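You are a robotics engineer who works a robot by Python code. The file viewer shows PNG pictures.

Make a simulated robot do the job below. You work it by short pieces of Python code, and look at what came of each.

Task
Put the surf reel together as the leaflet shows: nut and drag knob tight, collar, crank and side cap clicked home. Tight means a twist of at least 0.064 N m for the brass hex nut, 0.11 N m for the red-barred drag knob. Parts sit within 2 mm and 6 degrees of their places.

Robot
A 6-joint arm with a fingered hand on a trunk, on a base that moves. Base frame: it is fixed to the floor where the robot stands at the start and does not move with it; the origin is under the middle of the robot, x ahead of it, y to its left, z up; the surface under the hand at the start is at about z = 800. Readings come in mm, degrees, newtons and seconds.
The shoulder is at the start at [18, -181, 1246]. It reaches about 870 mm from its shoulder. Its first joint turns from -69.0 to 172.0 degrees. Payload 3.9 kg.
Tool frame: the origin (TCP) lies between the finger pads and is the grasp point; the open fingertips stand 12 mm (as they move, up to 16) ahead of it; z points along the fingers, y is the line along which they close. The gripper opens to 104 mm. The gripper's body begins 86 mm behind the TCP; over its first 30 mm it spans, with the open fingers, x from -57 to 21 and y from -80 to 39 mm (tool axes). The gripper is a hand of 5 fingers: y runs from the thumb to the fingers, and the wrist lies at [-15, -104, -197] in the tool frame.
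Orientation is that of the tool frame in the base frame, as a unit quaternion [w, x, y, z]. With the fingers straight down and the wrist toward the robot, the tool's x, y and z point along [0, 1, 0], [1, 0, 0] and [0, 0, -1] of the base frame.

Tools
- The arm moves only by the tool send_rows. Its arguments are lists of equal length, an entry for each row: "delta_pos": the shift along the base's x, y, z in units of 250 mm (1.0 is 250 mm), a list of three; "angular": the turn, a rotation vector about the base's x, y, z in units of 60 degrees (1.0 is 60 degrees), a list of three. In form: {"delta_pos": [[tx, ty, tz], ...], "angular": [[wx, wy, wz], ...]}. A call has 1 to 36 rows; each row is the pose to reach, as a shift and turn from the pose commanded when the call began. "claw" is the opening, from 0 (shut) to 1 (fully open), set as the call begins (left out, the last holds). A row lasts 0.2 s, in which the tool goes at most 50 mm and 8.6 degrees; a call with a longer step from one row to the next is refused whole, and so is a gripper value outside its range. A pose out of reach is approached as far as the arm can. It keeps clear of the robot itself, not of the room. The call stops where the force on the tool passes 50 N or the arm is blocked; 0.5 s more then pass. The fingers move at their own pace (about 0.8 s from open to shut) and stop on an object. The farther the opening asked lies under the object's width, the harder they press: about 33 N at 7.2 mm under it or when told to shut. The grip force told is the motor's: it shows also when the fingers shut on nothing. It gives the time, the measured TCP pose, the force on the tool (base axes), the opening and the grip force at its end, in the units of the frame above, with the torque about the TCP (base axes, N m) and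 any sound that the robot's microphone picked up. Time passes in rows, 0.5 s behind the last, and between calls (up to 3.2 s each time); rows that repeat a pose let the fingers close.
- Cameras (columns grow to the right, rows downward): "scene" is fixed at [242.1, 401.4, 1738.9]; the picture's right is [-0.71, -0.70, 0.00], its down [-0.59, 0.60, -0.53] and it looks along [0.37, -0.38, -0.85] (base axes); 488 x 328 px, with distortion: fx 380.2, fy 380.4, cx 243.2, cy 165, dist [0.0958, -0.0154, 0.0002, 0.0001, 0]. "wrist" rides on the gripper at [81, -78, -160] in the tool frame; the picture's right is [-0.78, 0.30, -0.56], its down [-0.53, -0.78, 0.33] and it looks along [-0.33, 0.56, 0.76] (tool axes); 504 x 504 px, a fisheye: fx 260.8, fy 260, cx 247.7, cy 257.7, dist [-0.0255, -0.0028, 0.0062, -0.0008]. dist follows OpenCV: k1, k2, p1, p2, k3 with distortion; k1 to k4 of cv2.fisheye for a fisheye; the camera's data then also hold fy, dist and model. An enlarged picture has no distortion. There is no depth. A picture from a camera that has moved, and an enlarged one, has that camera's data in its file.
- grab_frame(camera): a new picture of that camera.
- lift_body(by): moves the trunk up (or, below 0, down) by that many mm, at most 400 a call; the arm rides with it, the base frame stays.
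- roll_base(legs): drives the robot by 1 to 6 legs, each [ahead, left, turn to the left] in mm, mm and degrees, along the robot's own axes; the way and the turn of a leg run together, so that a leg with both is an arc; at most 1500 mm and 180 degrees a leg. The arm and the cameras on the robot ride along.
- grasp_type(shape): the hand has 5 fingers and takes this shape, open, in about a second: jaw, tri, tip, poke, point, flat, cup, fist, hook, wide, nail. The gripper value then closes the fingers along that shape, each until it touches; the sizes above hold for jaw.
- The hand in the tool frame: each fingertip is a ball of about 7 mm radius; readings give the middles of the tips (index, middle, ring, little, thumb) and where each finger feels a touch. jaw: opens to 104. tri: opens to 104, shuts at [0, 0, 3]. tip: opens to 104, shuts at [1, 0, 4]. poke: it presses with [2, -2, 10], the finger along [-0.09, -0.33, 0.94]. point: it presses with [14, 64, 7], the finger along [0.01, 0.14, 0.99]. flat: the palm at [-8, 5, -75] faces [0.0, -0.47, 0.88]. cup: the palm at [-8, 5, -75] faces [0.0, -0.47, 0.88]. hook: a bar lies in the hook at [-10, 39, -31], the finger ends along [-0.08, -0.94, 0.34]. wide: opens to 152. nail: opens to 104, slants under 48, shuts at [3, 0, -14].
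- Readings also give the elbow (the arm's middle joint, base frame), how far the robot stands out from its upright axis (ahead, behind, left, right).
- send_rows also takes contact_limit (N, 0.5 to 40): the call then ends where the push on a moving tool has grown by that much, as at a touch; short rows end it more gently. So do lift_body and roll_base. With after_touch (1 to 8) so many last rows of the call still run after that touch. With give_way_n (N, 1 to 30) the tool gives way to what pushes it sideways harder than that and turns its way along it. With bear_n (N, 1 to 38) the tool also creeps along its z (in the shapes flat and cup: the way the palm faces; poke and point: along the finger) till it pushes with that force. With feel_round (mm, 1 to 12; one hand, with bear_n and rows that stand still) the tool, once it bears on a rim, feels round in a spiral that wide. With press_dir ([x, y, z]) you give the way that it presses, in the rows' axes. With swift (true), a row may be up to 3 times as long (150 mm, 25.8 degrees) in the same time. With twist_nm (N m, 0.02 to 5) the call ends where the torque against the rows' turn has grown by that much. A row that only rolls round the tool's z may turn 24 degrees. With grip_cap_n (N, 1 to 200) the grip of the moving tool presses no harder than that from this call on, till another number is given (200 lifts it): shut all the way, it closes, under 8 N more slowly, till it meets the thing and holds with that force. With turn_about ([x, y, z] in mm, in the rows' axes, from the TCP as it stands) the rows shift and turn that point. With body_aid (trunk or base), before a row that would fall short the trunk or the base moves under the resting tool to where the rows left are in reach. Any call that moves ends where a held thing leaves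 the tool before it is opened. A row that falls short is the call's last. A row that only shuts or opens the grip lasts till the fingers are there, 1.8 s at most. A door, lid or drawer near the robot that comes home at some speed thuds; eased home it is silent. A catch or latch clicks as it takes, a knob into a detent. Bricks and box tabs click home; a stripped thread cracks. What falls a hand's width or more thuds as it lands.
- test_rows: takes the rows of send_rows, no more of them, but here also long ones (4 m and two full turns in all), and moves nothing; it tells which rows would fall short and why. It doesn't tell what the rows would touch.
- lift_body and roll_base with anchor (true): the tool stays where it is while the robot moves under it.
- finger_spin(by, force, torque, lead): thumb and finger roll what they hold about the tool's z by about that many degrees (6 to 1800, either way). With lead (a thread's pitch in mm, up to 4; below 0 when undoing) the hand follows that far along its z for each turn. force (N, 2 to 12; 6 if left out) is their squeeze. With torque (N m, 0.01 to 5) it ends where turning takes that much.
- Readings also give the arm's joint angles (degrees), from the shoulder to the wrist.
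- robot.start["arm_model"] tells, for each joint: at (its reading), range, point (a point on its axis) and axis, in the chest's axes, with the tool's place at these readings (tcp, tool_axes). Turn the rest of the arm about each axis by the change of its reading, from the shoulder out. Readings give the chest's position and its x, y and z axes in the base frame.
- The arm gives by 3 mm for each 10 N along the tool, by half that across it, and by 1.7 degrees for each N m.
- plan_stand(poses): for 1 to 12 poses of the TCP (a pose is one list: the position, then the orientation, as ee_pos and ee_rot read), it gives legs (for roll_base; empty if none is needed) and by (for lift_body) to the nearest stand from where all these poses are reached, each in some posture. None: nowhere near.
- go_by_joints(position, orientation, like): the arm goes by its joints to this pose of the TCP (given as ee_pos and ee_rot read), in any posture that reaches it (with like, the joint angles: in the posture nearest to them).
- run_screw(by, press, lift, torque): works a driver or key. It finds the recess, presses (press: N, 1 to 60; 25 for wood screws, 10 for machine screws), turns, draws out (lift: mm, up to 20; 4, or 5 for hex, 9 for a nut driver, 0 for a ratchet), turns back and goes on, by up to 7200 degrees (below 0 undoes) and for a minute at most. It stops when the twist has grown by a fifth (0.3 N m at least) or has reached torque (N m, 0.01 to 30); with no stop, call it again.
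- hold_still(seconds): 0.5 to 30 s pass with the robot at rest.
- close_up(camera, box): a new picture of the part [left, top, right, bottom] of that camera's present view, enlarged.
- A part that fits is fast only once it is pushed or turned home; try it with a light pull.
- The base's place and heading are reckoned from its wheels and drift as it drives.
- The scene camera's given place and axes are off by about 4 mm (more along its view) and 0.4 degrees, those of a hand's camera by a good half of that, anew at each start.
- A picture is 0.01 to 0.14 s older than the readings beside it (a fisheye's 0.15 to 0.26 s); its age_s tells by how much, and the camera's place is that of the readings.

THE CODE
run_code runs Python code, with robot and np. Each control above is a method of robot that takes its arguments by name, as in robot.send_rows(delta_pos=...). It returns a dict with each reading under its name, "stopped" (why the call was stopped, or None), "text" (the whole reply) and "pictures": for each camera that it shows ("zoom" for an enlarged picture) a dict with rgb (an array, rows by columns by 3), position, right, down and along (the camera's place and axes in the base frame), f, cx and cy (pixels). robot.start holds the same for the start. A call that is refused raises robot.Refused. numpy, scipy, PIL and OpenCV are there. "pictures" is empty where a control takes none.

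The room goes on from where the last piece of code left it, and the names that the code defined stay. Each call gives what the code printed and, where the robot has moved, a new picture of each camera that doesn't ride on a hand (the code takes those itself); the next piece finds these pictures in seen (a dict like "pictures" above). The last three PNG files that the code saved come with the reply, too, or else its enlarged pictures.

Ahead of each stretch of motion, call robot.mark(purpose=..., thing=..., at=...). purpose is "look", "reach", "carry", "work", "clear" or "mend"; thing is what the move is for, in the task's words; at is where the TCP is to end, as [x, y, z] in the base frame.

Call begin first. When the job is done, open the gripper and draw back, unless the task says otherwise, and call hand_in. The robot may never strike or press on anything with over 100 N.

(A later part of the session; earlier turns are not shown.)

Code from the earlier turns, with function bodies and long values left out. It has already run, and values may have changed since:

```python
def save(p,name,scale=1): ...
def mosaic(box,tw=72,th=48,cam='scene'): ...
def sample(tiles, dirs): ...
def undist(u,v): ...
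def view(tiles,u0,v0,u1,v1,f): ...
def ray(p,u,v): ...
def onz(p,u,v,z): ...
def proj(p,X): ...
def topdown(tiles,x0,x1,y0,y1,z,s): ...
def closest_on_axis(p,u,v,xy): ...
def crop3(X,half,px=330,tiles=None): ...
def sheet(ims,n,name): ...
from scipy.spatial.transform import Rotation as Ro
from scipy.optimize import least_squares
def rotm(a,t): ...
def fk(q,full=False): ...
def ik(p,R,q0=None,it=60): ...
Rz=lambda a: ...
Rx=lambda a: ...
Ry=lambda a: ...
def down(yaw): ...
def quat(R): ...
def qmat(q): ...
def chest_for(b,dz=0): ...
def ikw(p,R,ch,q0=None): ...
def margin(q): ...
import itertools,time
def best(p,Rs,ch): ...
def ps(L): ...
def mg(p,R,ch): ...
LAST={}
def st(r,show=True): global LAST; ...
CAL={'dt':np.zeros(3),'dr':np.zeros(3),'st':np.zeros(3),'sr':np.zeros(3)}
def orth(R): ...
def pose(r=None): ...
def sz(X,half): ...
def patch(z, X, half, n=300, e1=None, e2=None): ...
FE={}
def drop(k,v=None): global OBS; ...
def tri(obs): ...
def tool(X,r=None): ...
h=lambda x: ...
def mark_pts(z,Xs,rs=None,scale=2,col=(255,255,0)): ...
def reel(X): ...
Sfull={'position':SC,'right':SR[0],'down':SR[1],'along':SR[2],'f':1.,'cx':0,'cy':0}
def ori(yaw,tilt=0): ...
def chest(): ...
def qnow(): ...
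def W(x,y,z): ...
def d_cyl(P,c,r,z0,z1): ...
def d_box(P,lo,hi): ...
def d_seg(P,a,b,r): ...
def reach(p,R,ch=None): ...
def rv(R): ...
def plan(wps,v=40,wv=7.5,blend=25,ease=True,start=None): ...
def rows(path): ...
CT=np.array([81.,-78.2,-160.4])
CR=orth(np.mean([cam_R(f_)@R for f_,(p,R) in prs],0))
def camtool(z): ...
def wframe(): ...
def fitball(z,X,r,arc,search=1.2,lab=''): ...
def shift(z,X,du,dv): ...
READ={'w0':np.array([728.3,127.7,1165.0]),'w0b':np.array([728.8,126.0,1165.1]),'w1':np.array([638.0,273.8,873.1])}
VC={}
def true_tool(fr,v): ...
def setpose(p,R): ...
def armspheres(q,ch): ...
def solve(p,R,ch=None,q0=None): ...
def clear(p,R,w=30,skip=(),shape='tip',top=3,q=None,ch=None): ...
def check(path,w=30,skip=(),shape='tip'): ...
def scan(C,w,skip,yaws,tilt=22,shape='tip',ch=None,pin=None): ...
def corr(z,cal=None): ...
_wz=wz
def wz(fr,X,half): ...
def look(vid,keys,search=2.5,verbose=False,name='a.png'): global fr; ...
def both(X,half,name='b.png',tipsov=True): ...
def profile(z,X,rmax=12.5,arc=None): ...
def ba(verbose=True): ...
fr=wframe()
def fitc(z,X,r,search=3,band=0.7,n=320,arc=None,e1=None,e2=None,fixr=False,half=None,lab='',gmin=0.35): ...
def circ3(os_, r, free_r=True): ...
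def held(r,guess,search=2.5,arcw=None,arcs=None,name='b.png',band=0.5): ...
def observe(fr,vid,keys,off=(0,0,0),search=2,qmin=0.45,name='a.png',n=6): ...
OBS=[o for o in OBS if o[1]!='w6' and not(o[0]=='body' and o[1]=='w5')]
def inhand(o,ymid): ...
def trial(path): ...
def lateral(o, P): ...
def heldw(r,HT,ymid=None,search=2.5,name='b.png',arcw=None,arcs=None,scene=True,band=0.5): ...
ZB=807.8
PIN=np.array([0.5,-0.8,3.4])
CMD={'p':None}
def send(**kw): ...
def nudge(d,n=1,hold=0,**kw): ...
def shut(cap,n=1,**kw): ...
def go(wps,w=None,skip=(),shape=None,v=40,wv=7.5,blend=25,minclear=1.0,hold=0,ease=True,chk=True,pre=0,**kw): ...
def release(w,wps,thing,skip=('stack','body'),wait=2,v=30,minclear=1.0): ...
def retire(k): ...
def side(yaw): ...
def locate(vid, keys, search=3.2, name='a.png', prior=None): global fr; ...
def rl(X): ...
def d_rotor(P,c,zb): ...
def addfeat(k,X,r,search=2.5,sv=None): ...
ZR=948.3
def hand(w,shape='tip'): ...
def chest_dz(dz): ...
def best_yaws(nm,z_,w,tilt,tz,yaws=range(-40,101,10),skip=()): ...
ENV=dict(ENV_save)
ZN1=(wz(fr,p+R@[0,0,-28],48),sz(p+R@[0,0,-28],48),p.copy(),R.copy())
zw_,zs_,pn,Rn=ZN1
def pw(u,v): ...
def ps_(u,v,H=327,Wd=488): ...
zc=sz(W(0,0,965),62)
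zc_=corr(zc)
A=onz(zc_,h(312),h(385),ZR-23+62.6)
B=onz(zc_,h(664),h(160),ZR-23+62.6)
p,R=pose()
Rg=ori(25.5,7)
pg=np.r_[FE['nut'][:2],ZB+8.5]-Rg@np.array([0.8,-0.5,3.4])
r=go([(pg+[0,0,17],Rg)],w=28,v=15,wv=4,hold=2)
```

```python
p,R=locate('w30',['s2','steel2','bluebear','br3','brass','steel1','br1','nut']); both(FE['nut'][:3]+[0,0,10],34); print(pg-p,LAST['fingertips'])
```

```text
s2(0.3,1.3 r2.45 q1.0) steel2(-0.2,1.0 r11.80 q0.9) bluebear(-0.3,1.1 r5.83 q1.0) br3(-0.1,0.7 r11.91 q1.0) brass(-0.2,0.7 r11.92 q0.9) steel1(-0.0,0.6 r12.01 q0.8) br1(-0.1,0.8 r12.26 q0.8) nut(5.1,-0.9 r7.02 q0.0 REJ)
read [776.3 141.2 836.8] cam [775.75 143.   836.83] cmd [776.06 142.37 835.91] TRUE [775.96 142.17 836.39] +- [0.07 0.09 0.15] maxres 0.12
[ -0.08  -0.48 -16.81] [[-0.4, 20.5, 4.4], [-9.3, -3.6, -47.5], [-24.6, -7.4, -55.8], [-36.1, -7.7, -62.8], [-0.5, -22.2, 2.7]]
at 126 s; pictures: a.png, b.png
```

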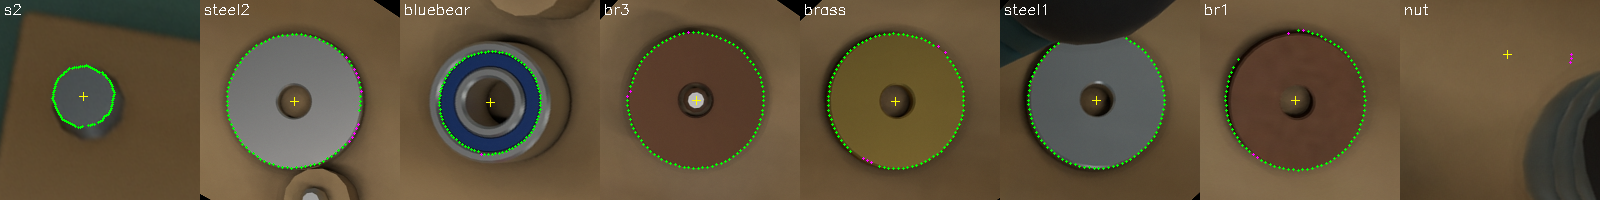

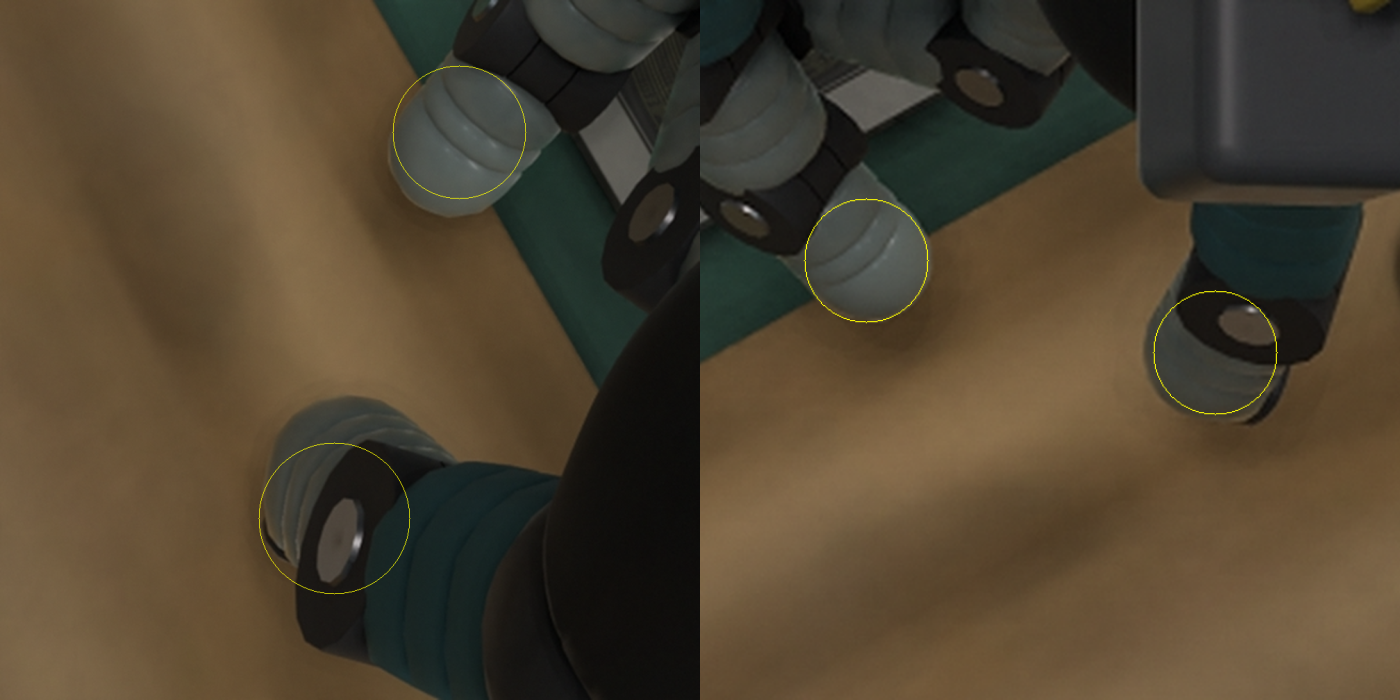

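```python
T1=mosaic([112,112,336,262]); V1=view(T1,118,118,332,258,2600); save(V1,'a.png'); save(fr,'b.png',2)
```

```text
at 126 s; pictures: a.png, b.png
```

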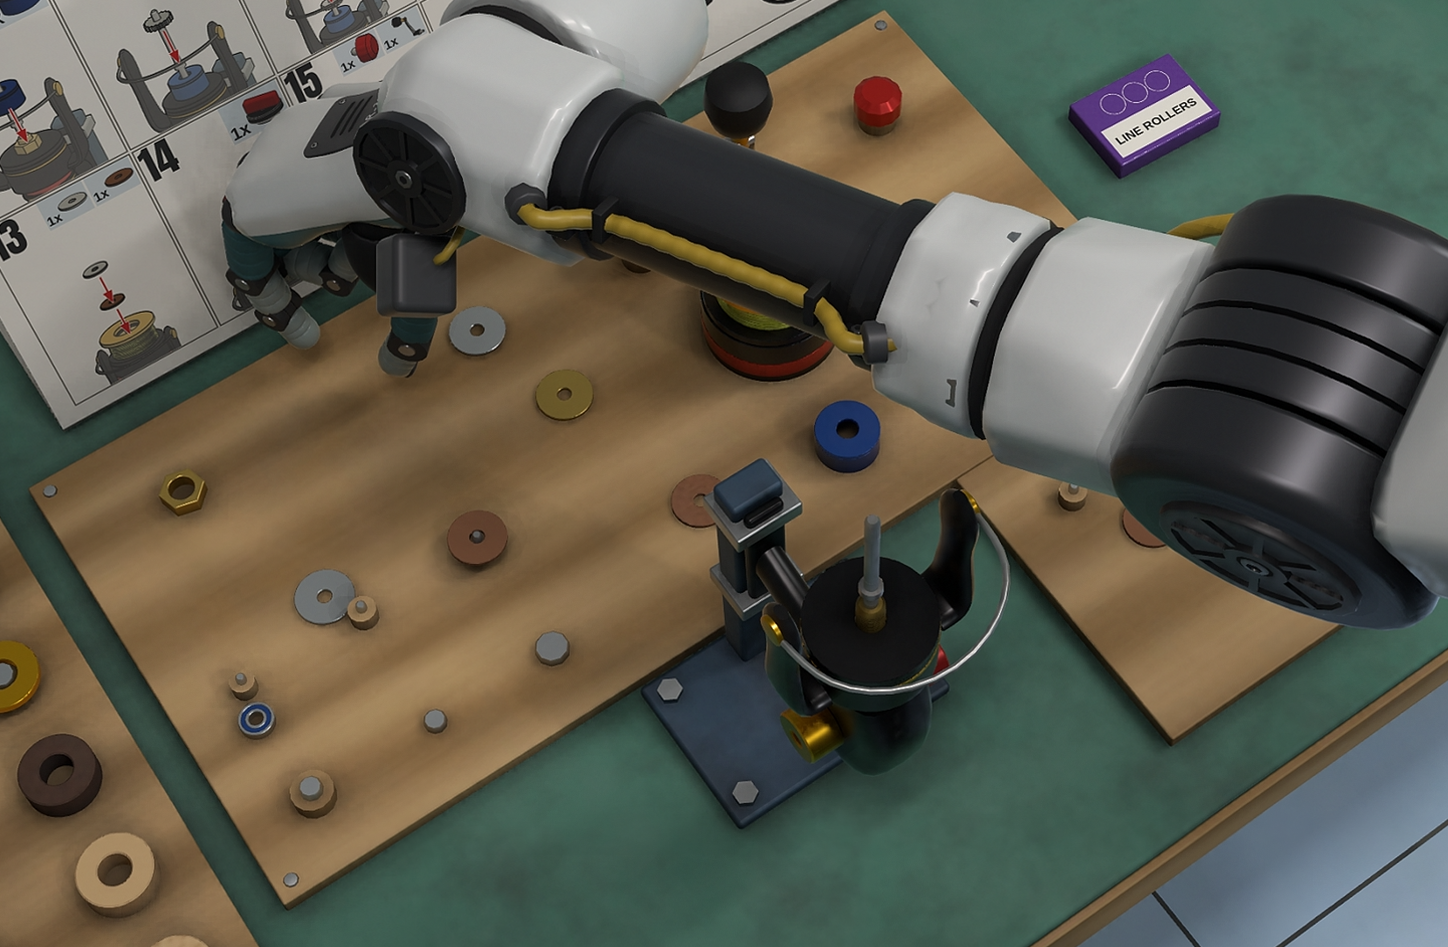

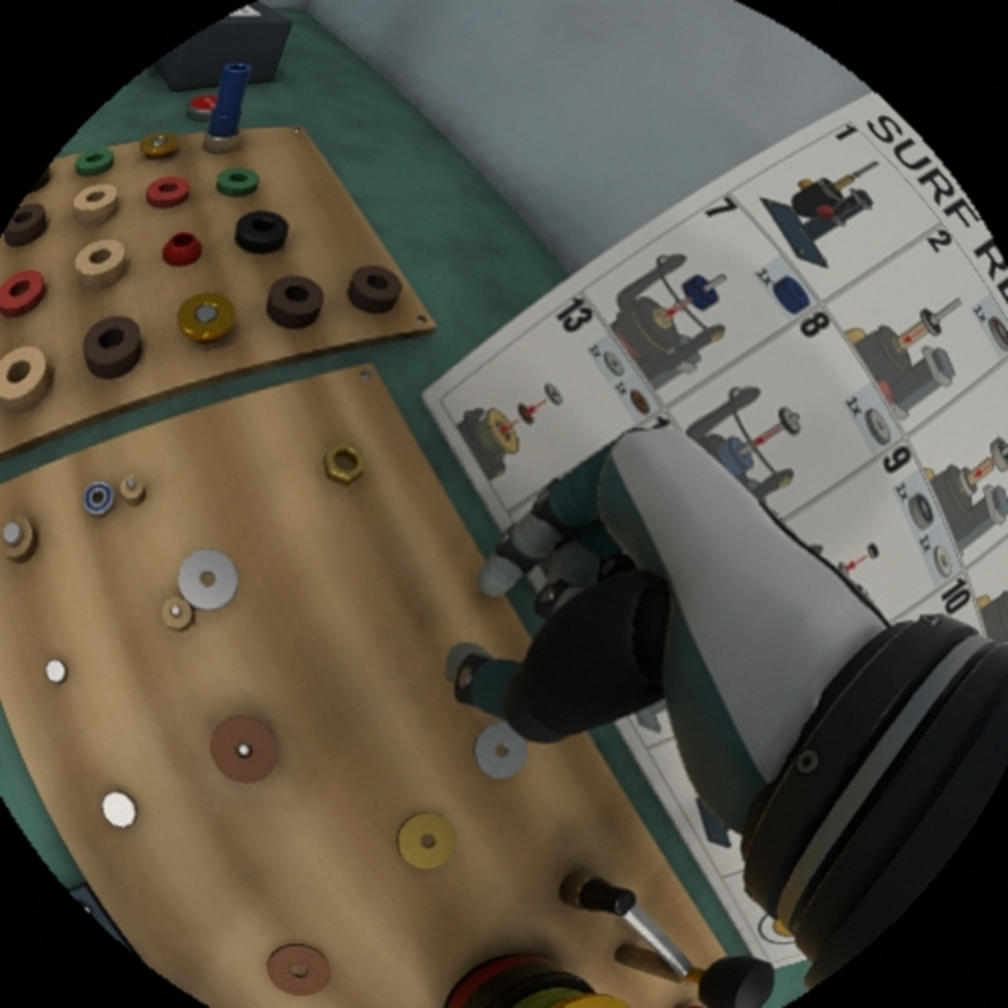

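```python
drop('nut'); Xn=onz(corr(V1),183,490,814.2); vs=addfeat('nut',Xn,5.35); 
im=patch(wz(fr,FE['nut'][:3],18),FE['nut'][:3],12,480); im2=patch(sz(FE['nut'][:3],18),FE['nut'][:3],12,480); sheet([im,im2],2,'a.png')
for tz in (-20,-40,-60,-80):
    ch=chest_dz(tz); out=[]
    for yaw in range(-50,81,10):
        Rg=ori(yaw,7); ok=True; cs=[]; qs=[]
        for z_ in (ZB+45,ZB+11):
            pp=np.r_[FE['nut'][:2],z_]; q,e=solve(pp,Rg,ch); ok&=e<1 and margin(q).min()>3; cs+=clear(pp,Rg,27,('nut','board'),ch=ch,q=q,top=1)
        if ok: out.append('%d:%d%s(q3 %d)'%(yaw,min(cs)[0],min(cs)[1][:5],q[2]))
    print(tz,' '.join(out))
```

```text
nut [782.23 227.77 814.16] gap 0.01 r 5.34 5.32 q 1.0 1.0 on plane [782.2  227.75 814.2 ] [782.21 227.77 814.2 ]
-20 
-40 -20:18rotor(q3 7) -10:7rotor(q3 20) 0:3rotor(q3 25) 10:0shaft(q3 25) 20:2shaft(q3 17)
-60 -30:15rotor(q3 16) -20:0rotor(q3 27) -10:-10rotor(q3 33) 0:-16rotor(q3 36) 10:-16shaft(q3 37) 20:-18shaft(q3 34) 30:-7shaft(q3 26)
-80 -40:21rotor(q3 15) -30:1rotor(q3 28) -20:-12rotor(q3 36) -10:-23rotor(q3 41) 0:-30rotor(q3 43) 10:-32rotor(q3 44) 20:-33shaft(q3 43) 30:-31shaft(q3 38) 40:-9shaft(q3 26)
at 126 s; pictures: a.png
```

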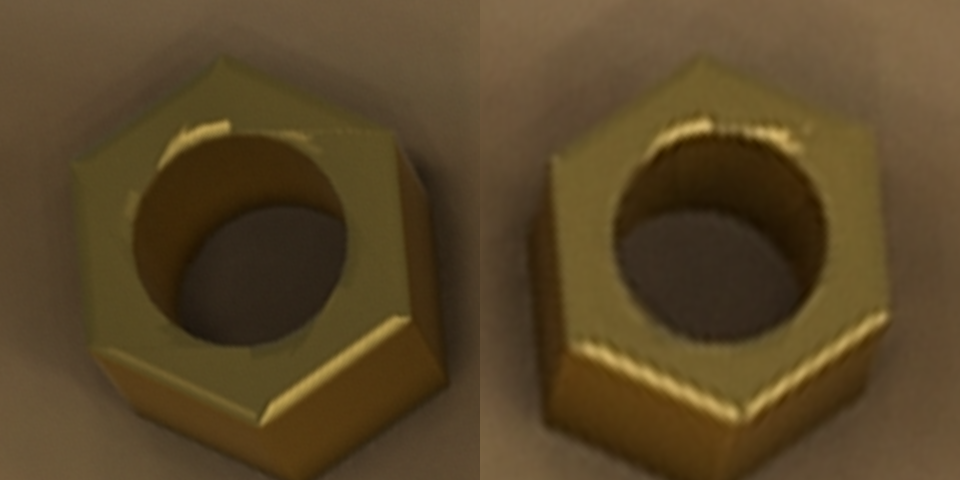

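```python
BASE=np.array([45.6,177.9,28.6])
def chest_at(b,dz):
    c,A=chest_dz(dz); Rr_=Rz(b[2]-28.6); return np.r_[b[:2],0]+Rr_@(c-np.array([45.6,177.9,0])),Rr_@A
def quick(pp,Rg,ch,w,skip):
    q,e=solve(pp,Rg,ch,q0=np.array([20,10,80,0,-60,0.]))
    if e>=1: return -99,-99,q
    return margin(q).min(),clear(pp,Rg,w,skip,ch=ch,q=q,top=1)[0][0],q
res=[]; t0=time.time()
for dx,dy,dh,tz in itertools.product((-30,0,30,60),(0,50,100,150),(-15,0,15),(0,-20)):
    b=BASE+[dx,dy,dh]; ch=chest_at(b,tz)
    for yaw in (-24.2,35.8):
        a=[quick(np.r_[FE['nut'][:2],z_],ori(yaw,7),ch,27,('nut','board','leaflet')) for z_ in (ZB+11,ZB+45)]
        m=min(x[0] for x in a); c=min(x[1] for x in a)
        if m<8 or c<14: continue
        ch=chest_at(b,0); rr=[quick(np.r_[FE['top'][:2],z_],ori(y,7),ch,22,())[0] for y,z_ in ((15,1035),(15,960),(40,960))]
        res.append((dx,dy,dh,tz,yaw,round(m),c,np.round(rr).tolist()))
print(time.time()-t0)
for x in sorted(res,key=lambda x:-min(x[7]))[:25]: print(x)
```

```text
11.729848623275757
(60, 50, -15, -20, -24.2, 12, 24.7, [3.0, 11.0, 12.0])
(-30, 0, 15, -20, -24.2, 8, 19.6, [-99, -99, -99])
(-30, 50, 15, 0, -24.2, 11, 29.5, [-99, -99, -99])
(-30, 100, 15, 0, -24.2, 27, 28.1, [-99, -99, -99])
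(-30, 150, 15, 0, -24.2, 33, 31.6, [-99, -99, -99])
(-30, 150, 15, -20, -24.2, 43, 18.1, [-99, -99, -99])
(0, 0, 15, 0, 35.8, 23, 19.7, [-99, -99, -99])
(0, 50, 15, 0, 35.8, 33, 17.1, [-99, -99, -99])
(0, 100, 0, -20, -24.2, 26, 30.8, [-99, -99, -99])
(0, 100, 15, 0, 35.8, 35, 20.5, [-99, -99, -99])
(0, 150, 0, 0, -24.2, 21, 48.9, [-99, -99, -99])
(0, 150, 0, -20, -24.2, 34, 36.2, [-99, -99, -99])
(0, 150, 15, 0, 35.8, 33, 30.0, [-99, -99, -99])
(30, 50, 0, 0, -24.2, 25, 20.3, [-99.0, 7.0, 10.0])
(30, 100, 0, 0, -24.2, 31, 22.6, [-99, -99, -99])
(30, 100, 0, 0, 35.8, 19, 21.6, [-99, -99, -99])
(30, 150, -15, -20, -24.2, 17, 53.7, [-99.0, 14.0, 19.0])
(30, 150, 0, 0, -24.2, 36, 28.4, [-99, -99, -99])
(30, 150, 0, 0, 35.8, 18, 27.1, [-99, -99, -99])
(30, 150, 0, -20, -24.2, 37, 18.2, [-99, -99, -99])
(30, 150, 0, -20, 35.8, 18, 27.1, [-99, -99, -99])
(60, 100, -15, 0, -24.2, 17, 39.3, [-99.0, 9.0, 12.0])
(60, 100, -15, -20, -24.2, 17, 31.0, [-99.0, 9.0, 12.0])
(60, 150, -15, 0, -24.2, 21, 47.0, [-99.0, 10.0, 14.0])
(60, 150, -15, -20, -24.2, 21, 40.1, [-99.0, 10.0, 14.0])
at 126 s; pictures: none, as the robot has not moved
```

```python
for dh in (6,9,12,15,18):
  for tz in (0,-20):
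    ch=chest_at(BASE+[0,0,dh],tz); out=[]
    for yaw in (30,35.8,42,48):
        a=[quick(np.r_[FE['nut'][:2],z_],ori(yaw,7),ch,27,('nut','board','leaflet')) for z_ in (ZB+9,ZB+28,ZB+50)]
        out.append((yaw,round(min(x[0] for x in a)),min(x[1] for x in a)))
    print(dh,tz,out)
print(clear(np.r_[FE['nut'][:2],ZB+11],ori(35.8,7),27,('nut','board'),top=3))
```

```text
6 0 [(30, -99, -99), (35.8, -99, -99), (42, -99, -99), (48, -99, -99)]
6 -20 [(30, -99, -99), (35.8, -99, -99), (42, -99, -99), (48, -99, -99)]
9 0 [(30, -99, -99), (35.8, -99, -99), (42, -99, -99), (48, -99, -99)]
9 -20 [(30, 26, 2.8), (35.8, -99, -99), (42, -99, -99), (48, -99, -99)]
12 0 [(30, 15, 16.2), (35.8, -99, -99), (42, -99, -99), (48, -99, -99)]
12 -20 [(30, 35, -6.1), (35.8, 29, 4.9), (42, -99, -99), (48, -99, -99)]
15 0 [(30, 30, 7.5), (35.8, 17, 20.0), (42, -99, -99), (48, -99, -99)]
15 -20 [(30, 42, -13.9), (35.8, 38, -1.9), (42, 30, 12.5), (48, -99, -99)]
18 0 [(30, 38, 1.0), (35.8, 32, 13.6), (42, 17, 28.0), (48, -99, -99)]
18 -20 [(30, 47, -15.8), (35.8, 43, -5.9), (42, 38, 7.3), (48, 28, 21.9)]
[(18.5, 'leaflet', 'curl3'), (61.5, 'shaft', 'forearm'), (75.4, 'br3', 'thumb')]
at 126 s; pictures: none, as the robot has not moved
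```

```python
c1=[o['cam'] for k,v,o in OBS if v=='w1'][0]; f1={**{k:v for k,v in fr.items() if k not in('rgb','vid')},'position':c1['position'],'right':c1['right'],'down':c1['down'],'along':c1['along'],'tool':c1['tool']}; f1=corr(f1)
for nm,(u,v),z_ in [('side table edge a',(2,428),800),('side table edge b',(108,392),800),('front edge',(92,700),800),('rod foot',(180,465),815),('rod plate',(125,538),806),('stack foot',(200,325),815)]: print(nm,onz(f1,h(u),h(v),z_))
rf=onz(f1,h(180),h(465),815); print('rod top at least',closest_on_axis(f1,h(92),h(110),rf[:2])); n=undist(104,282); print(closest_on_axis(corr(Sfull),n[0],n[1],rf[:2]))
Rg=ori(-24.2,7); p,R=pose()
for z_ in (900,920,940):
    p1=np.array([735,108,z_]); path=plan([(p+[-8,0,z_-p[2]-15],None,30),(p1,Rg)]); check(path,27,('nut',)); print(trial(path))
    print([clear(p1+[0,dy,0],Rg,27,ch=chest_at(BASE+[0,dy,0],-20),top=1)[0] for dy in (0,30,60,90,120)])
```

```text
side table edge a [379.65 538.14 800.  ]
side table edge b [478.21 531.58 800.  ]
front edge [448.54 319.99 800.  ]
rod foot [531.44 431.58 815.  ]
rod plate [488.78 401.74 806.  ]
stack foot [556.41 556.34 815.  ]
rod top at least (array([ 534.5 ,  432.19, 1015.71]), array(3.13))
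(array([ 531.32,  432.59, 1088.67]), array(-1.01))
rows 10 clear [(-8.6, 'shaft', 'forearm', 9), (6.6, 'rotor_on', 'forearm', 9), (26.1, 'board', 'thumb', 0), (28.8, 'leaflet', 'curl3', 0)] jmargin 34.6 ikerr 0.1 dq 15
every row is in reach
[(-9.5, 'shaft', 'forearm'), (-3.7, 'shaft', 'forearm'), (6.6, 'rotor_on', 'forearm'), (16.9, 'rotor_on', 'forearm'), (34.5, 'rotor_on', 'forearm')]
rows 10 clear [(3.2, 'shaft', 'forearm', 9), (15.8, 'rotor_on', 'forearm', 9), (26.7, 'board', 'thumb', 0), (28.8, 'leaflet', 'curl3', 0)] jmargin 34.9 ikerr 0.1 dq 14
every row is in reach
[(2.3, 'shaft', 'forearm'), (5.5, 'shaft', 'forearm'), (15.0, 'rotor_on', 'forearm'), (23.6, 'rotor_on', 'forearm'), (39.1, 'rotor_on', 'forearm')]
rows 11 clear [(15.2, 'shaft', 'forearm', 10), (25.1, 'rotor_on', 'forearm', 10), (26.2, 'board', 'thumb', 0), (28.4, 'leaflet', 'curl3', 0)] jmargin 35.3 ikerr 0.1 dq 13
every row is in reach
[(14.3, 'shaft', 'forearm'), (10.5, 'shaft', 'forearm'), (19.2, 'shaft', 'forearm'), (30.0, 'rotor_on', 'forearm'), (43.8, 'rotor_on', 'forearm')]
at 126 s; pictures: scene
```

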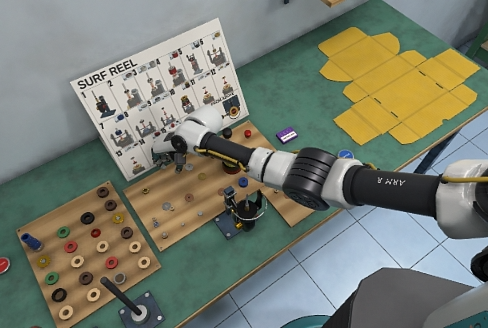

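```python
ENV['rod']=lambda P:d_cyl(P,(531.4,432),9,800,1092); ENV['stackrod']=lambda P:d_cyl(P,(556,556),20,800,1100)
p1=np.array([755,108,968.]); print([clear(p1+[0,dy,0],Rg,27,ch=chest_at(BASE+[0,dy,0],-20),top=1)[0] for dy in (0,30,60,90,120)])
robot.mark(purpose='reach',thing='brass hex nut',at=[782,228,819])
r=go([(p+[-6,0,110],None,40),(p1,Rg)],minclear=15)
d=Rz(-28.6)@[0,120,0]; r=st(robot.roll_base(legs=[[float(d[0]),float(d[1]),0.0]])); print(r['robot x, y, heading'],r['chest position'])
```

```text
[(21.8, 'shaft', 'forearm'), (19.5, 'shaft', 'forearm'), (26.6, 'shaft', 'forearm'), (32.7, 'rotor_on', 'forearm'), (42.2, 'rotor_on', 'forearm')]
rows 11 clear [(22.9, 'shaft', 'forearm', 10), (26.7, 'board', 'thumb', 0), (28.4, 'leaflet', 'curl3', 0), (33.2, 'rotor_on', 'forearm', 0)] jmargin 36.2 ikerr 0.1 dq 12
t 128.8 p [754.9 108.4 970. ] z [0.059, 0.111, -0.992] yaw -24.5 F [0.6, 0.3, -0.4] T [0.0, 0.0, -0.04] w 28.3 gf 0.1  
   > joints allow a turn about the tool's z of: [70.0, -110.0]
   > stops so far: 1
   err [-0.1  0.4  2. ] [ 0.03 -0.48 -0.29]
t 130.7 p [756.4 228.4 970.6] z [0.058, 0.109, -0.992] yaw -24.1 F [0.9, -0.5, -0.2] T [-0.03, 0.01, -0.01] w 28.3 gf 0.0  
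   > stops so far: 1
[45.7, 298.0, 28.7] [22.9, 279.6, 1328.4]
at 131 s; pictures: scene
```

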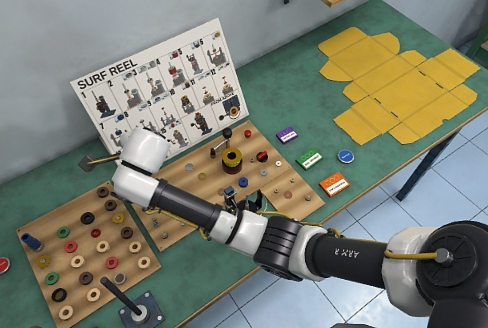

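```python
ODO={'R':np.eye(3),'t':np.zeros(3)}
_camtool=camtool
def camtool(z):
    p,R=_camtool(z); o=z.get('odo')
    return (p,R) if o is None else (o['R']@p+o['t'],o['R']@R)
def wframe():
    z=dict(robot.grab_frame(camera='wrist')['pictures']['wrist']); z['odo']={k:v.copy() for k,v in ODO.items()}; z['tool']=camtool(z); return z
def wz(fr,X,half):
    z=_wz(fr,X,half); z['vid']=fr.get('vid'); z['odo']=fr.get('odo'); return z
_st=st
def st(r,show=True):
    r=dict(r); p,R=np.array(r['ee_pos']),qmat(r['ee_rot']); r['ee_pos']=(ODO['R']@p+ODO['t']).round(2).tolist(); r['ee_rot']=quat(ODO['R']@R)
    r['chest position']=(ODO['R']@np.array(r['chest position'])+ODO['t']).tolist(); r['chest axes']=(np.array(r['chest axes'])@ODO['R'].T).tolist()
    return _st(r,show)
def rows(path):
    p0,R0=pose(); Q=ODO['R'].T
    return dict(delta_pos=[(Q@(p-p0)/250).tolist() for p,R in path],angular=[(Q@np.degrees(rv(R@R0.T))/60).tolist() for p,R in path])
def send(**kw):
    r=st(robot.send_rows(**kw)); d=ODO['R']@np.array(kw['delta_pos'][-1])*250
    CMD['p']=None if (r['stopped'] or CMD['p'] is None or 'bear_n' in kw or 'give_way_n' in kw) else CMD['p']+d
    if CMD['p'] is None: CMD['p']=np.array(r['ee_pos'])
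    return r
def locate(vid,keys,search=3.2,name='a.png',wide=False):
    global fr
    fr=wframe(); fr['vid']=vid; VC.pop(vid,None); rd=np.array(LAST['ee_pos']); READ[vid]=rd
    if keys: observe(fr,vid,keys,search=search,name=name)
    ob=[(k,o) for k,v,o in OBS if v==vid]; pt,Rt=fr['tool']; Cw=CR@Ro.from_rotvec(CAL['dr']).as_matrix().T
    sp=np.array([10,10,1.1]) if wide else np.full(3,1.1); sr=np.array([1.6,1.6,10 if wide else 1.6])
    def fun(x,raw=False):
        R=Ro.from_rotvec(x[3:]/1000).as_matrix()@Rt; p=pt+x[:3]; pc=p+R@(CT+CAL['dt']); e=[]
        for k,o in ob:
            c=Cw@R.T@(FE[k][:3]-pc); uv=np.array([(o['uv'][0]-o['cam']['cx'])/o['cam']['f'],(o['uv'][1]-o['cam']['cy'])/o['cam']['f']]); e.append((c[:2]-uv*c[2])/(1 if raw else 0.1+o['dist']*0.0002))
        if raw: return np.array(e)
        return np.r_[np.ravel(e),x[:3]/sp,x[3:]/sr,(p-rd)/sp]
    s=least_squares(fun,np.zeros(6),loss='soft_l1',f_scale=2); VC[vid]=s.x; sd=np.sqrt(np.diag(np.linalg.inv(s.jac.T@s.jac)))
    p,R=true_tool(fr,vid); setpose(p,R)
    print('read',rd,'cam',pt,'cmd',CMD['p'],'TRUE',p,'+-',sd[:3],'rot mrad',s.x[3:],'maxres',np.abs(fun(s.x,True)).max().round(2) if ob else None); return p,R
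CMD['p']=np.array(LAST['ee_pos'])
p,R=locate('w31',['nut','s2','steel2','bluebear','br3','s3','brass','steel1','br1'],search=7,wide=True); save(fr,'b.png',2)
```

```text
nut(-0.6,-2.3 r5.34 q1.0) s2(-0.6,-2.5 r2.45 q1.0) steel2(-0.7,-2.1 r11.79 q1.0) bluebear(-0.5,-2.1 r5.98 q1.0) br3(-0.4,-1.7 r11.95 q0.9) s3(-0.8,-2.0 r2.45 q1.0) brass(-0.9,-2.0 r11.76 q0.4 REJ) steel1(-1.8,5.6 r11.65 q0.0 REJ) br1(-0.6,-1.7 r12.00 q0.9)
read [756.4 228.4 970.6] cam [755.78 230.   970.26] cmd [756.4 228.4 970.6] TRUE [756.44 232.5  970.39] +- [0.26 0.27 0.25] rot mrad [-1.83  0.32  1.  ] maxres 0.31
at 131 s; pictures: a.png, b.png
```

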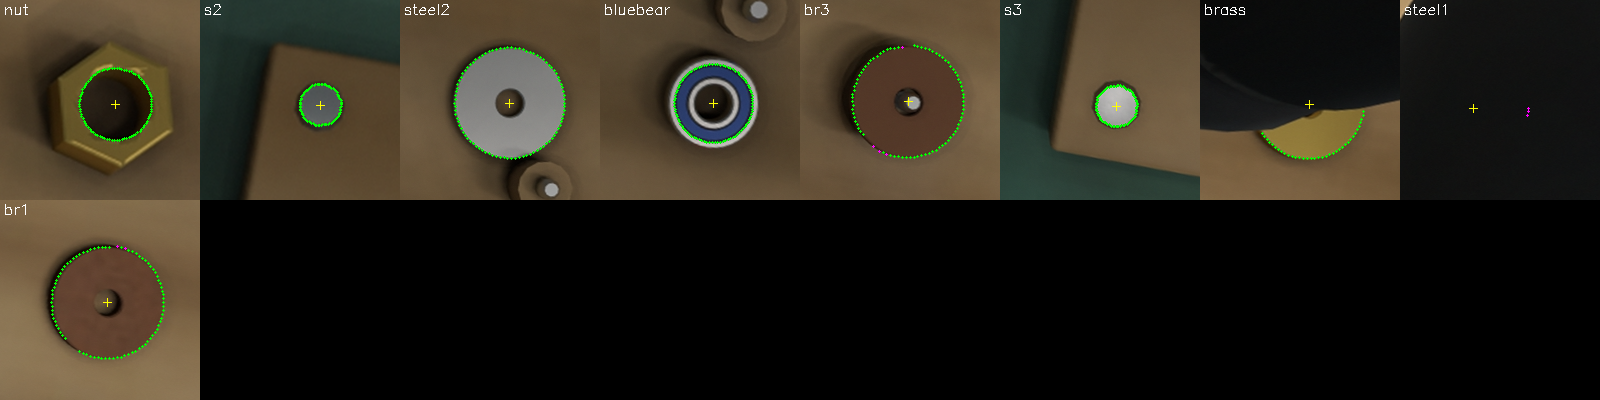

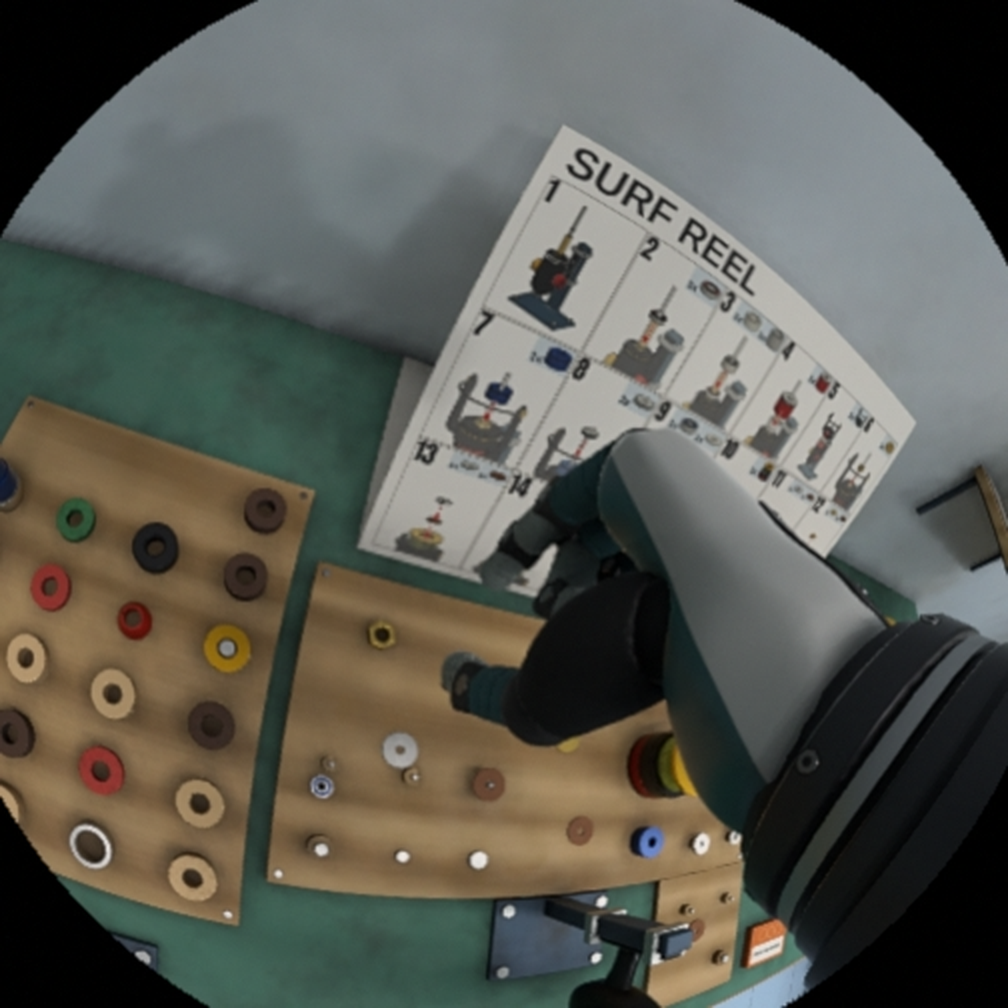

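```python
ODO['t']=np.array([0.3,3.0,0]); LAST['chest position']=(np.array(LAST['chest position'])+ODO['t']).tolist(); CMD['p']=p.copy()
Rg=ori(-24.2,7); pg=np.r_[FE['nut'][:2],ZB+8.5]-Rg@np.array([0.8,-0.5,3.4])
r=go([(pg+[0,0,60],Rg,30),(pg+[0,0,15],Rg)],v=32,hold=2)
```

```text
rows 8 clear [(12.4, 'nut', 'thumb', 5), (15.3, 'board', 'thumb', 5), (31.4, 'leaflet', 'fing0', 5), (32.2, 'rotor_on', 'forearm', 5)] jmargin 34.9 ikerr 0.1 dq 9
t 133.0 p [781.7 225.7 835.1] z [0.052, 0.11, -0.993] yaw -24.2 F [-0.2, 0.4, -0.5] T [0.02, 0.03, 0.0] w 28.3 gf 0.1  
   > mean force: [0.06, 0.01, -0.17]
   > joints allow a turn about the tool's z of: [20.0, -70.0]
   > stops so far: 1
   err [-0.49 -0.76  0.52] [-0.06 -0.14 -0.02]
at 133 s; pictures: scene
```

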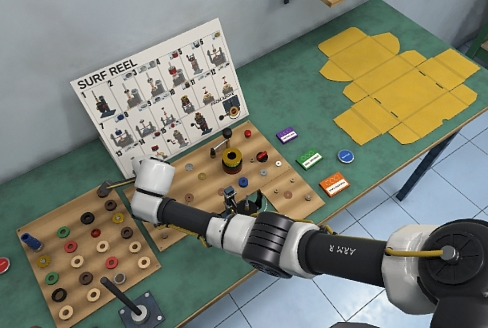

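```python
p,R=locate('w32',['nut','s2','steel2','bluebear','br3','s3']); both(FE['nut'][:3]+[0,0,8],32); print(pg-p,LAST['fingertips'])
```

```text
nut(1.1,2.5 r5.43 q1.0) s2(1.7,2.9 r2.47 q1.0) steel2(0.2,2.6 r11.87 q0.9) bluebear(0.0,3.3 r6.08 q1.0) br3(0.4,2.5 r12.08 q0.9)
read [781.7 225.7 835.1] cam [782.51 226.54 835.3 ] cmd [782.19 226.46 834.58] TRUE [781.9  223.15 833.47] +- [0.09 0.12 0.23] rot mrad [-2.27  1.55  0.76] maxres 0.29
[  0.29   3.31 -13.9 ] [[-0.4, 20.5, 4.4], [-9.3, -3.6, -47.5], [-25.0, -7.8, -55.3], [-36.1, -7.7, -62.8], [-0.6, -22.0, 2.2]]
at 133 s; pictures: a.png, b.png
```

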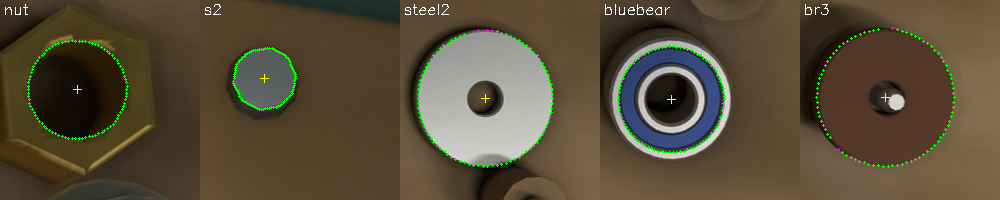

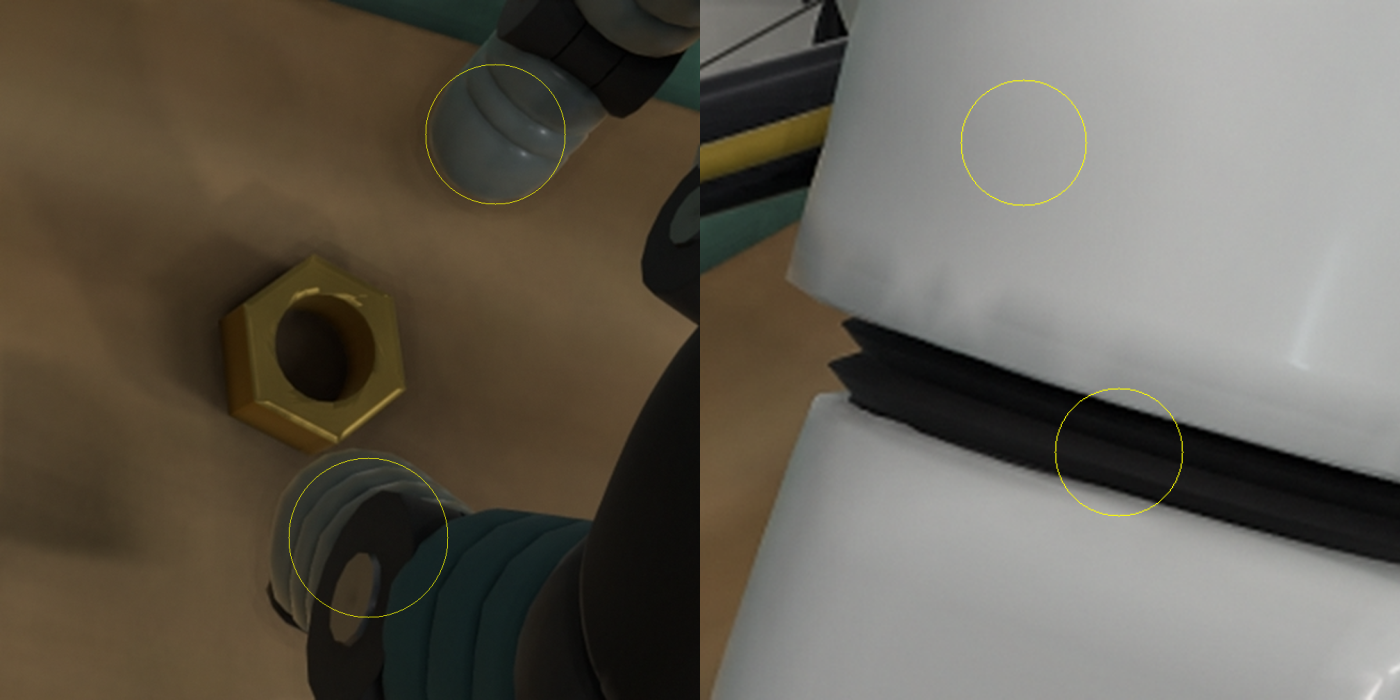

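```python
ODO['t']=np.zeros(3); CMD['p']=p.copy()
r=go([(pg+[0,0,8],None,3),(pg+[0,0,-3],None)],v=4,skip=('nut','board'),ease=False,contact_limit=3,hold=2)
```

```text
rows 7 clear [(21.9, 'leaflet', 'fing0', 4), (29.7, 'rotor_on', 'forearm', 0), (52.0, 'shaft', 'forearm', 0), (65.1, 'bluebear', 'thumb', 4)] jmargin 29.3 ikerr 0.1 dq 6
t 134.8 p [781.1 226.9 819.5] z [0.05, 0.111, -0.993] yaw -24.2 F [0.2, 0.0, 0.5] T [-0.02, 0.02, 0.0] w 28.3 gf 0.0 STOP: stopped in row 6: the force on the tool changed by as much as was asked; the commanded pose now lies on the row's line, as far along as the tool got
   > touch: [-, -, -, -, [-6.0, -24.0, 10.9]]
   > joints allow a turn about the tool's z of: [20.0, -60.0]
   > stops so far: 1
   > stopped in row 6: the force on the tool changed by as much as was asked; the commanded pose now lies on the row's line, as far along as the tool got
   err [-1.09  0.44  2.92] [ 0.19  0.09 -0.14]
at 135 s; pictures: scene
```

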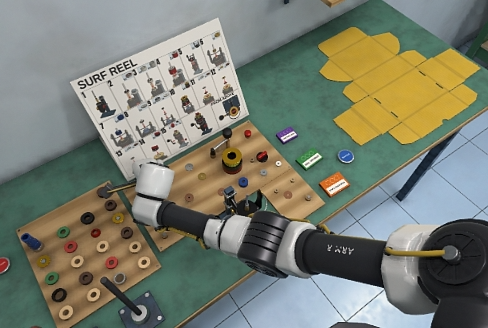

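```python
p,R=locate('w33',['nut','s2','steel2','bluebear','br3']); print(R.T@(FE['nut'][:3]-p))
d=np.r_[(pg-p)[:2],-1.2]; print(d)
r=nudge(d,hold=1)
r=shut(7,n=2)
```

```text
nut(-0.4,-1.1 r5.37 q1.0) s2(-0.2,-1.0 r2.45 q1.0) steel2(-0.6,-1.0 r11.79 q0.9) bluebear(-0.6,-0.7 r6.03 q1.0) br3(-0.1,-0.5 r11.99 q0.9)
read [781.1 226.9 819.5] cam [782.12 226.1  819.92] cmd [781.1 226.9 819.5] TRUE [782.57 226.92 819.64] +- [0.08 0.11 0.19] rot mrad [-1.96  1.71  0.13] maxres 0.31
[-0.02 -0.67  5.52]
[-0.38 -0.46 -1.2 ]
t 135.3 p [780.6 226.6 819.4] z [0.05, 0.111, -0.993] yaw -24.2 F [0.4, 0.8, 2.4] T [0.04, 0.03, 0.02] w 28.0 gf 0.1  
   > touch: [-, -, -, -, [-4.9, -23.1, 10.3]]
   > joints allow a turn about the tool's z of: [20.0, -60.0]
   > stops so far: 1
t 136.2 p [779.9 225.1 819.8] z [0.05, 0.111, -0.993] yaw -24.2 F [-0.2, -1.1, 4.2] T [0.0, 0.09, -0.01] w 5.3 gf 6.3  
   > mean force: [-0.81, 0.46, 3.45]
   > touch: [[1.2, 5.9, 5.7], -, -, -, [-3.0, -15.4, 10.1]]
   > joints allow a turn about the tool's z of: [20.0, -60.0]
   > stops so far: 1
tips [1.1, 11.0, 5.4] [-0.6, -15.9, 4.1]
at 136 s; pictures: scene, a.png
```

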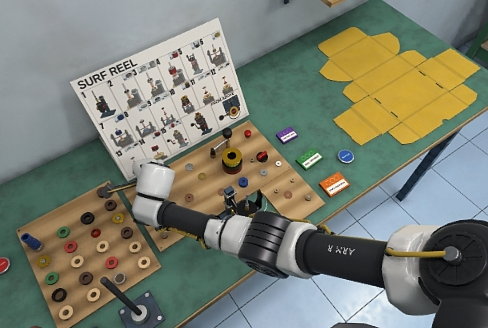

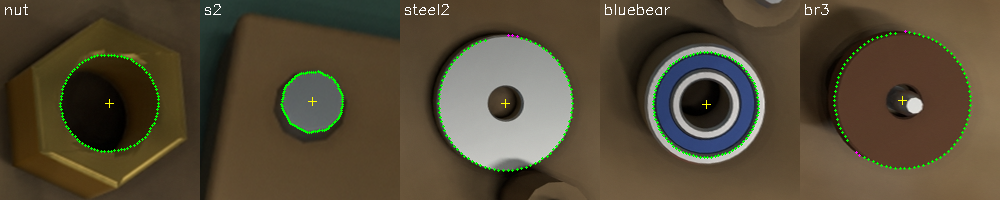

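```python
p,R=locate('w34',['s2','steel2','bluebear','br3']); HT=R.T@(FE['nut'][:3]-p); print(HT)
H2,X=heldw(5.35,HT,scene=False); print(X-FE['nut'][:3]); save(wz(fr,FE['nut'][:3],20),'c.png',2)
```

```text
s2(-0.7,-0.8 r2.46 q1.0) steel2(-2.0,-1.3 r11.86 q0.9) bluebear(-2.3,-0.7 r6.08 q1.0) br3(-1.7,-1.2 r12.08 q0.9)
read [779.9 225.1 819.8] cam [779.88 225.94 821.68] cmd [780.72 226.44 818.3 ] TRUE [781.49 226.2  820.07] +- [0.09 0.13 0.22] rot mrad [-2.23  1.23 -0.7 ] maxres 0.3
[1.01 0.03 6.08]
ymid -1.95 in hand [ 1.54 -1.95  5.1 ] r at that depth 5.33 q 0.98 OFF [ 281.51  107.29 -204.27]
[-1.65  1.18  1.03]
at 136 s; pictures: a.png, b.png, c.png
```

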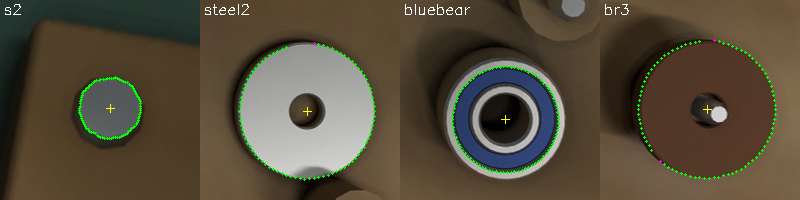

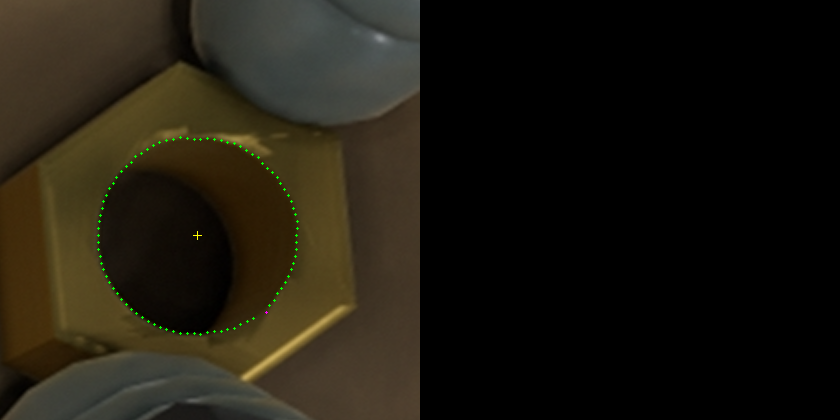

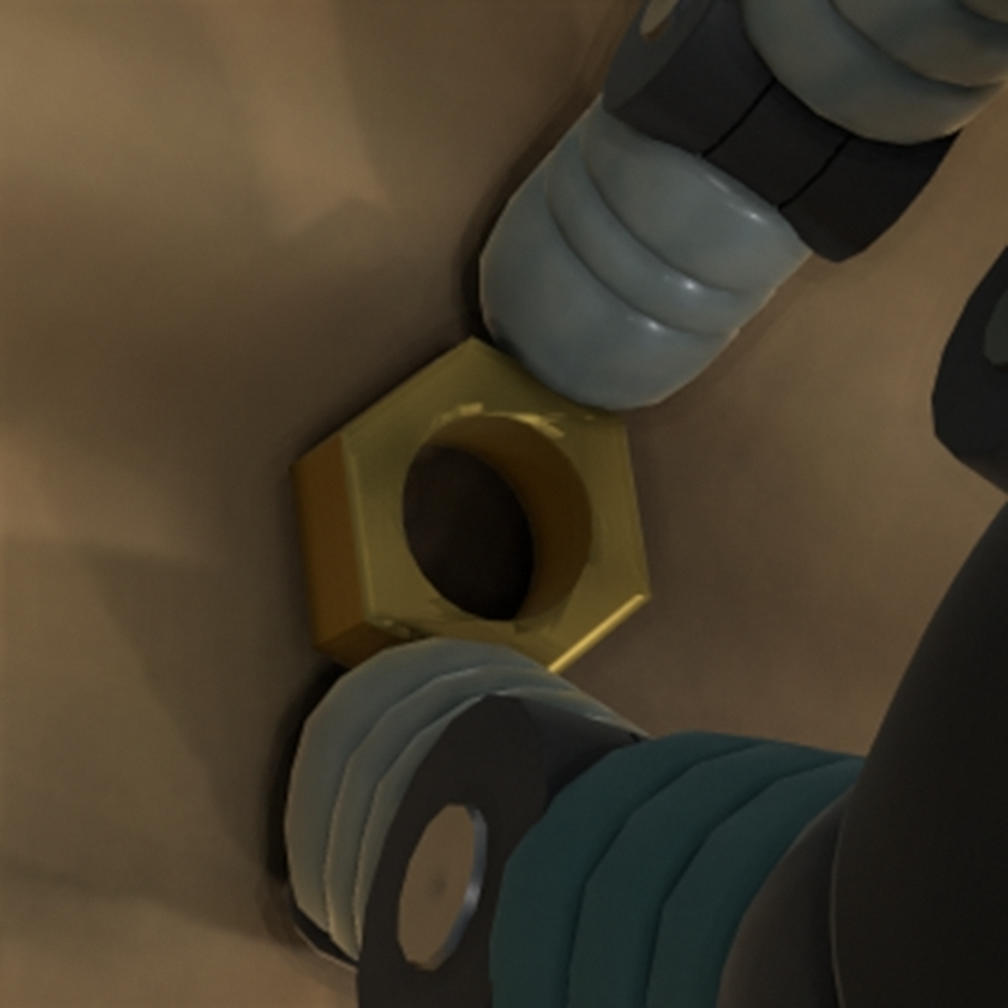

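```python
retire('nut'); HT=H2; CMD['p']=p.copy()
robot.mark(purpose='carry',thing='brass hex nut',at=[755,228,968])
path=[(p+[0,0,z_],R) for z_ in (3,9,17)]+plan([(p+[0,0,70],None,30),(np.array([755,228,968.]),None)],start=(p+[0,0,17],R),v=32); path+=[path[-1]]
check(path,10,('board',)); r=send(**rows(path)); print(r['fingertips'])
fr=wframe(); p,R=pose(); save(wz(fr,fr['tool'][0]+fr['tool'][1]@HT,20),'c.png',2)
```

```text
rows 10 clear [(29.1, 'leaflet', 'fing0', 0), (31.5, 'rotor_on', 'forearm', 0), (52.8, 'shaft', 'forearm', 3), (73.3, 'bluebear', 'thumb', 0)] jmargin 30.7 ikerr 0.2 dq 9
t 137.9 p [779.4 225.5 866.6] z [0.053, 0.108, -0.993] yaw -24.0 F [-0.3, 0.2, 1.3] T [0.02, -0.02, 0.02] w 0.0 gf 4.6 STOP: stopped in row 6: the held thing left the tool; the commanded pose is now the measured one
   > joints allow a turn about the tool's z of: [30.0, -80.0]
   > stops so far: 1
   > stopped in row 6: the held thing left the tool; the commanded pose is now the measured one
[[1.9, 6.2, 4.0], [-9.2, -4.1, -47.6], [-25.0, -7.8, -55.3], [-37.1, -7.2, -61.8], [0.3, -8.3, 3.1]]
at 138 s; pictures: scene, c.png
```

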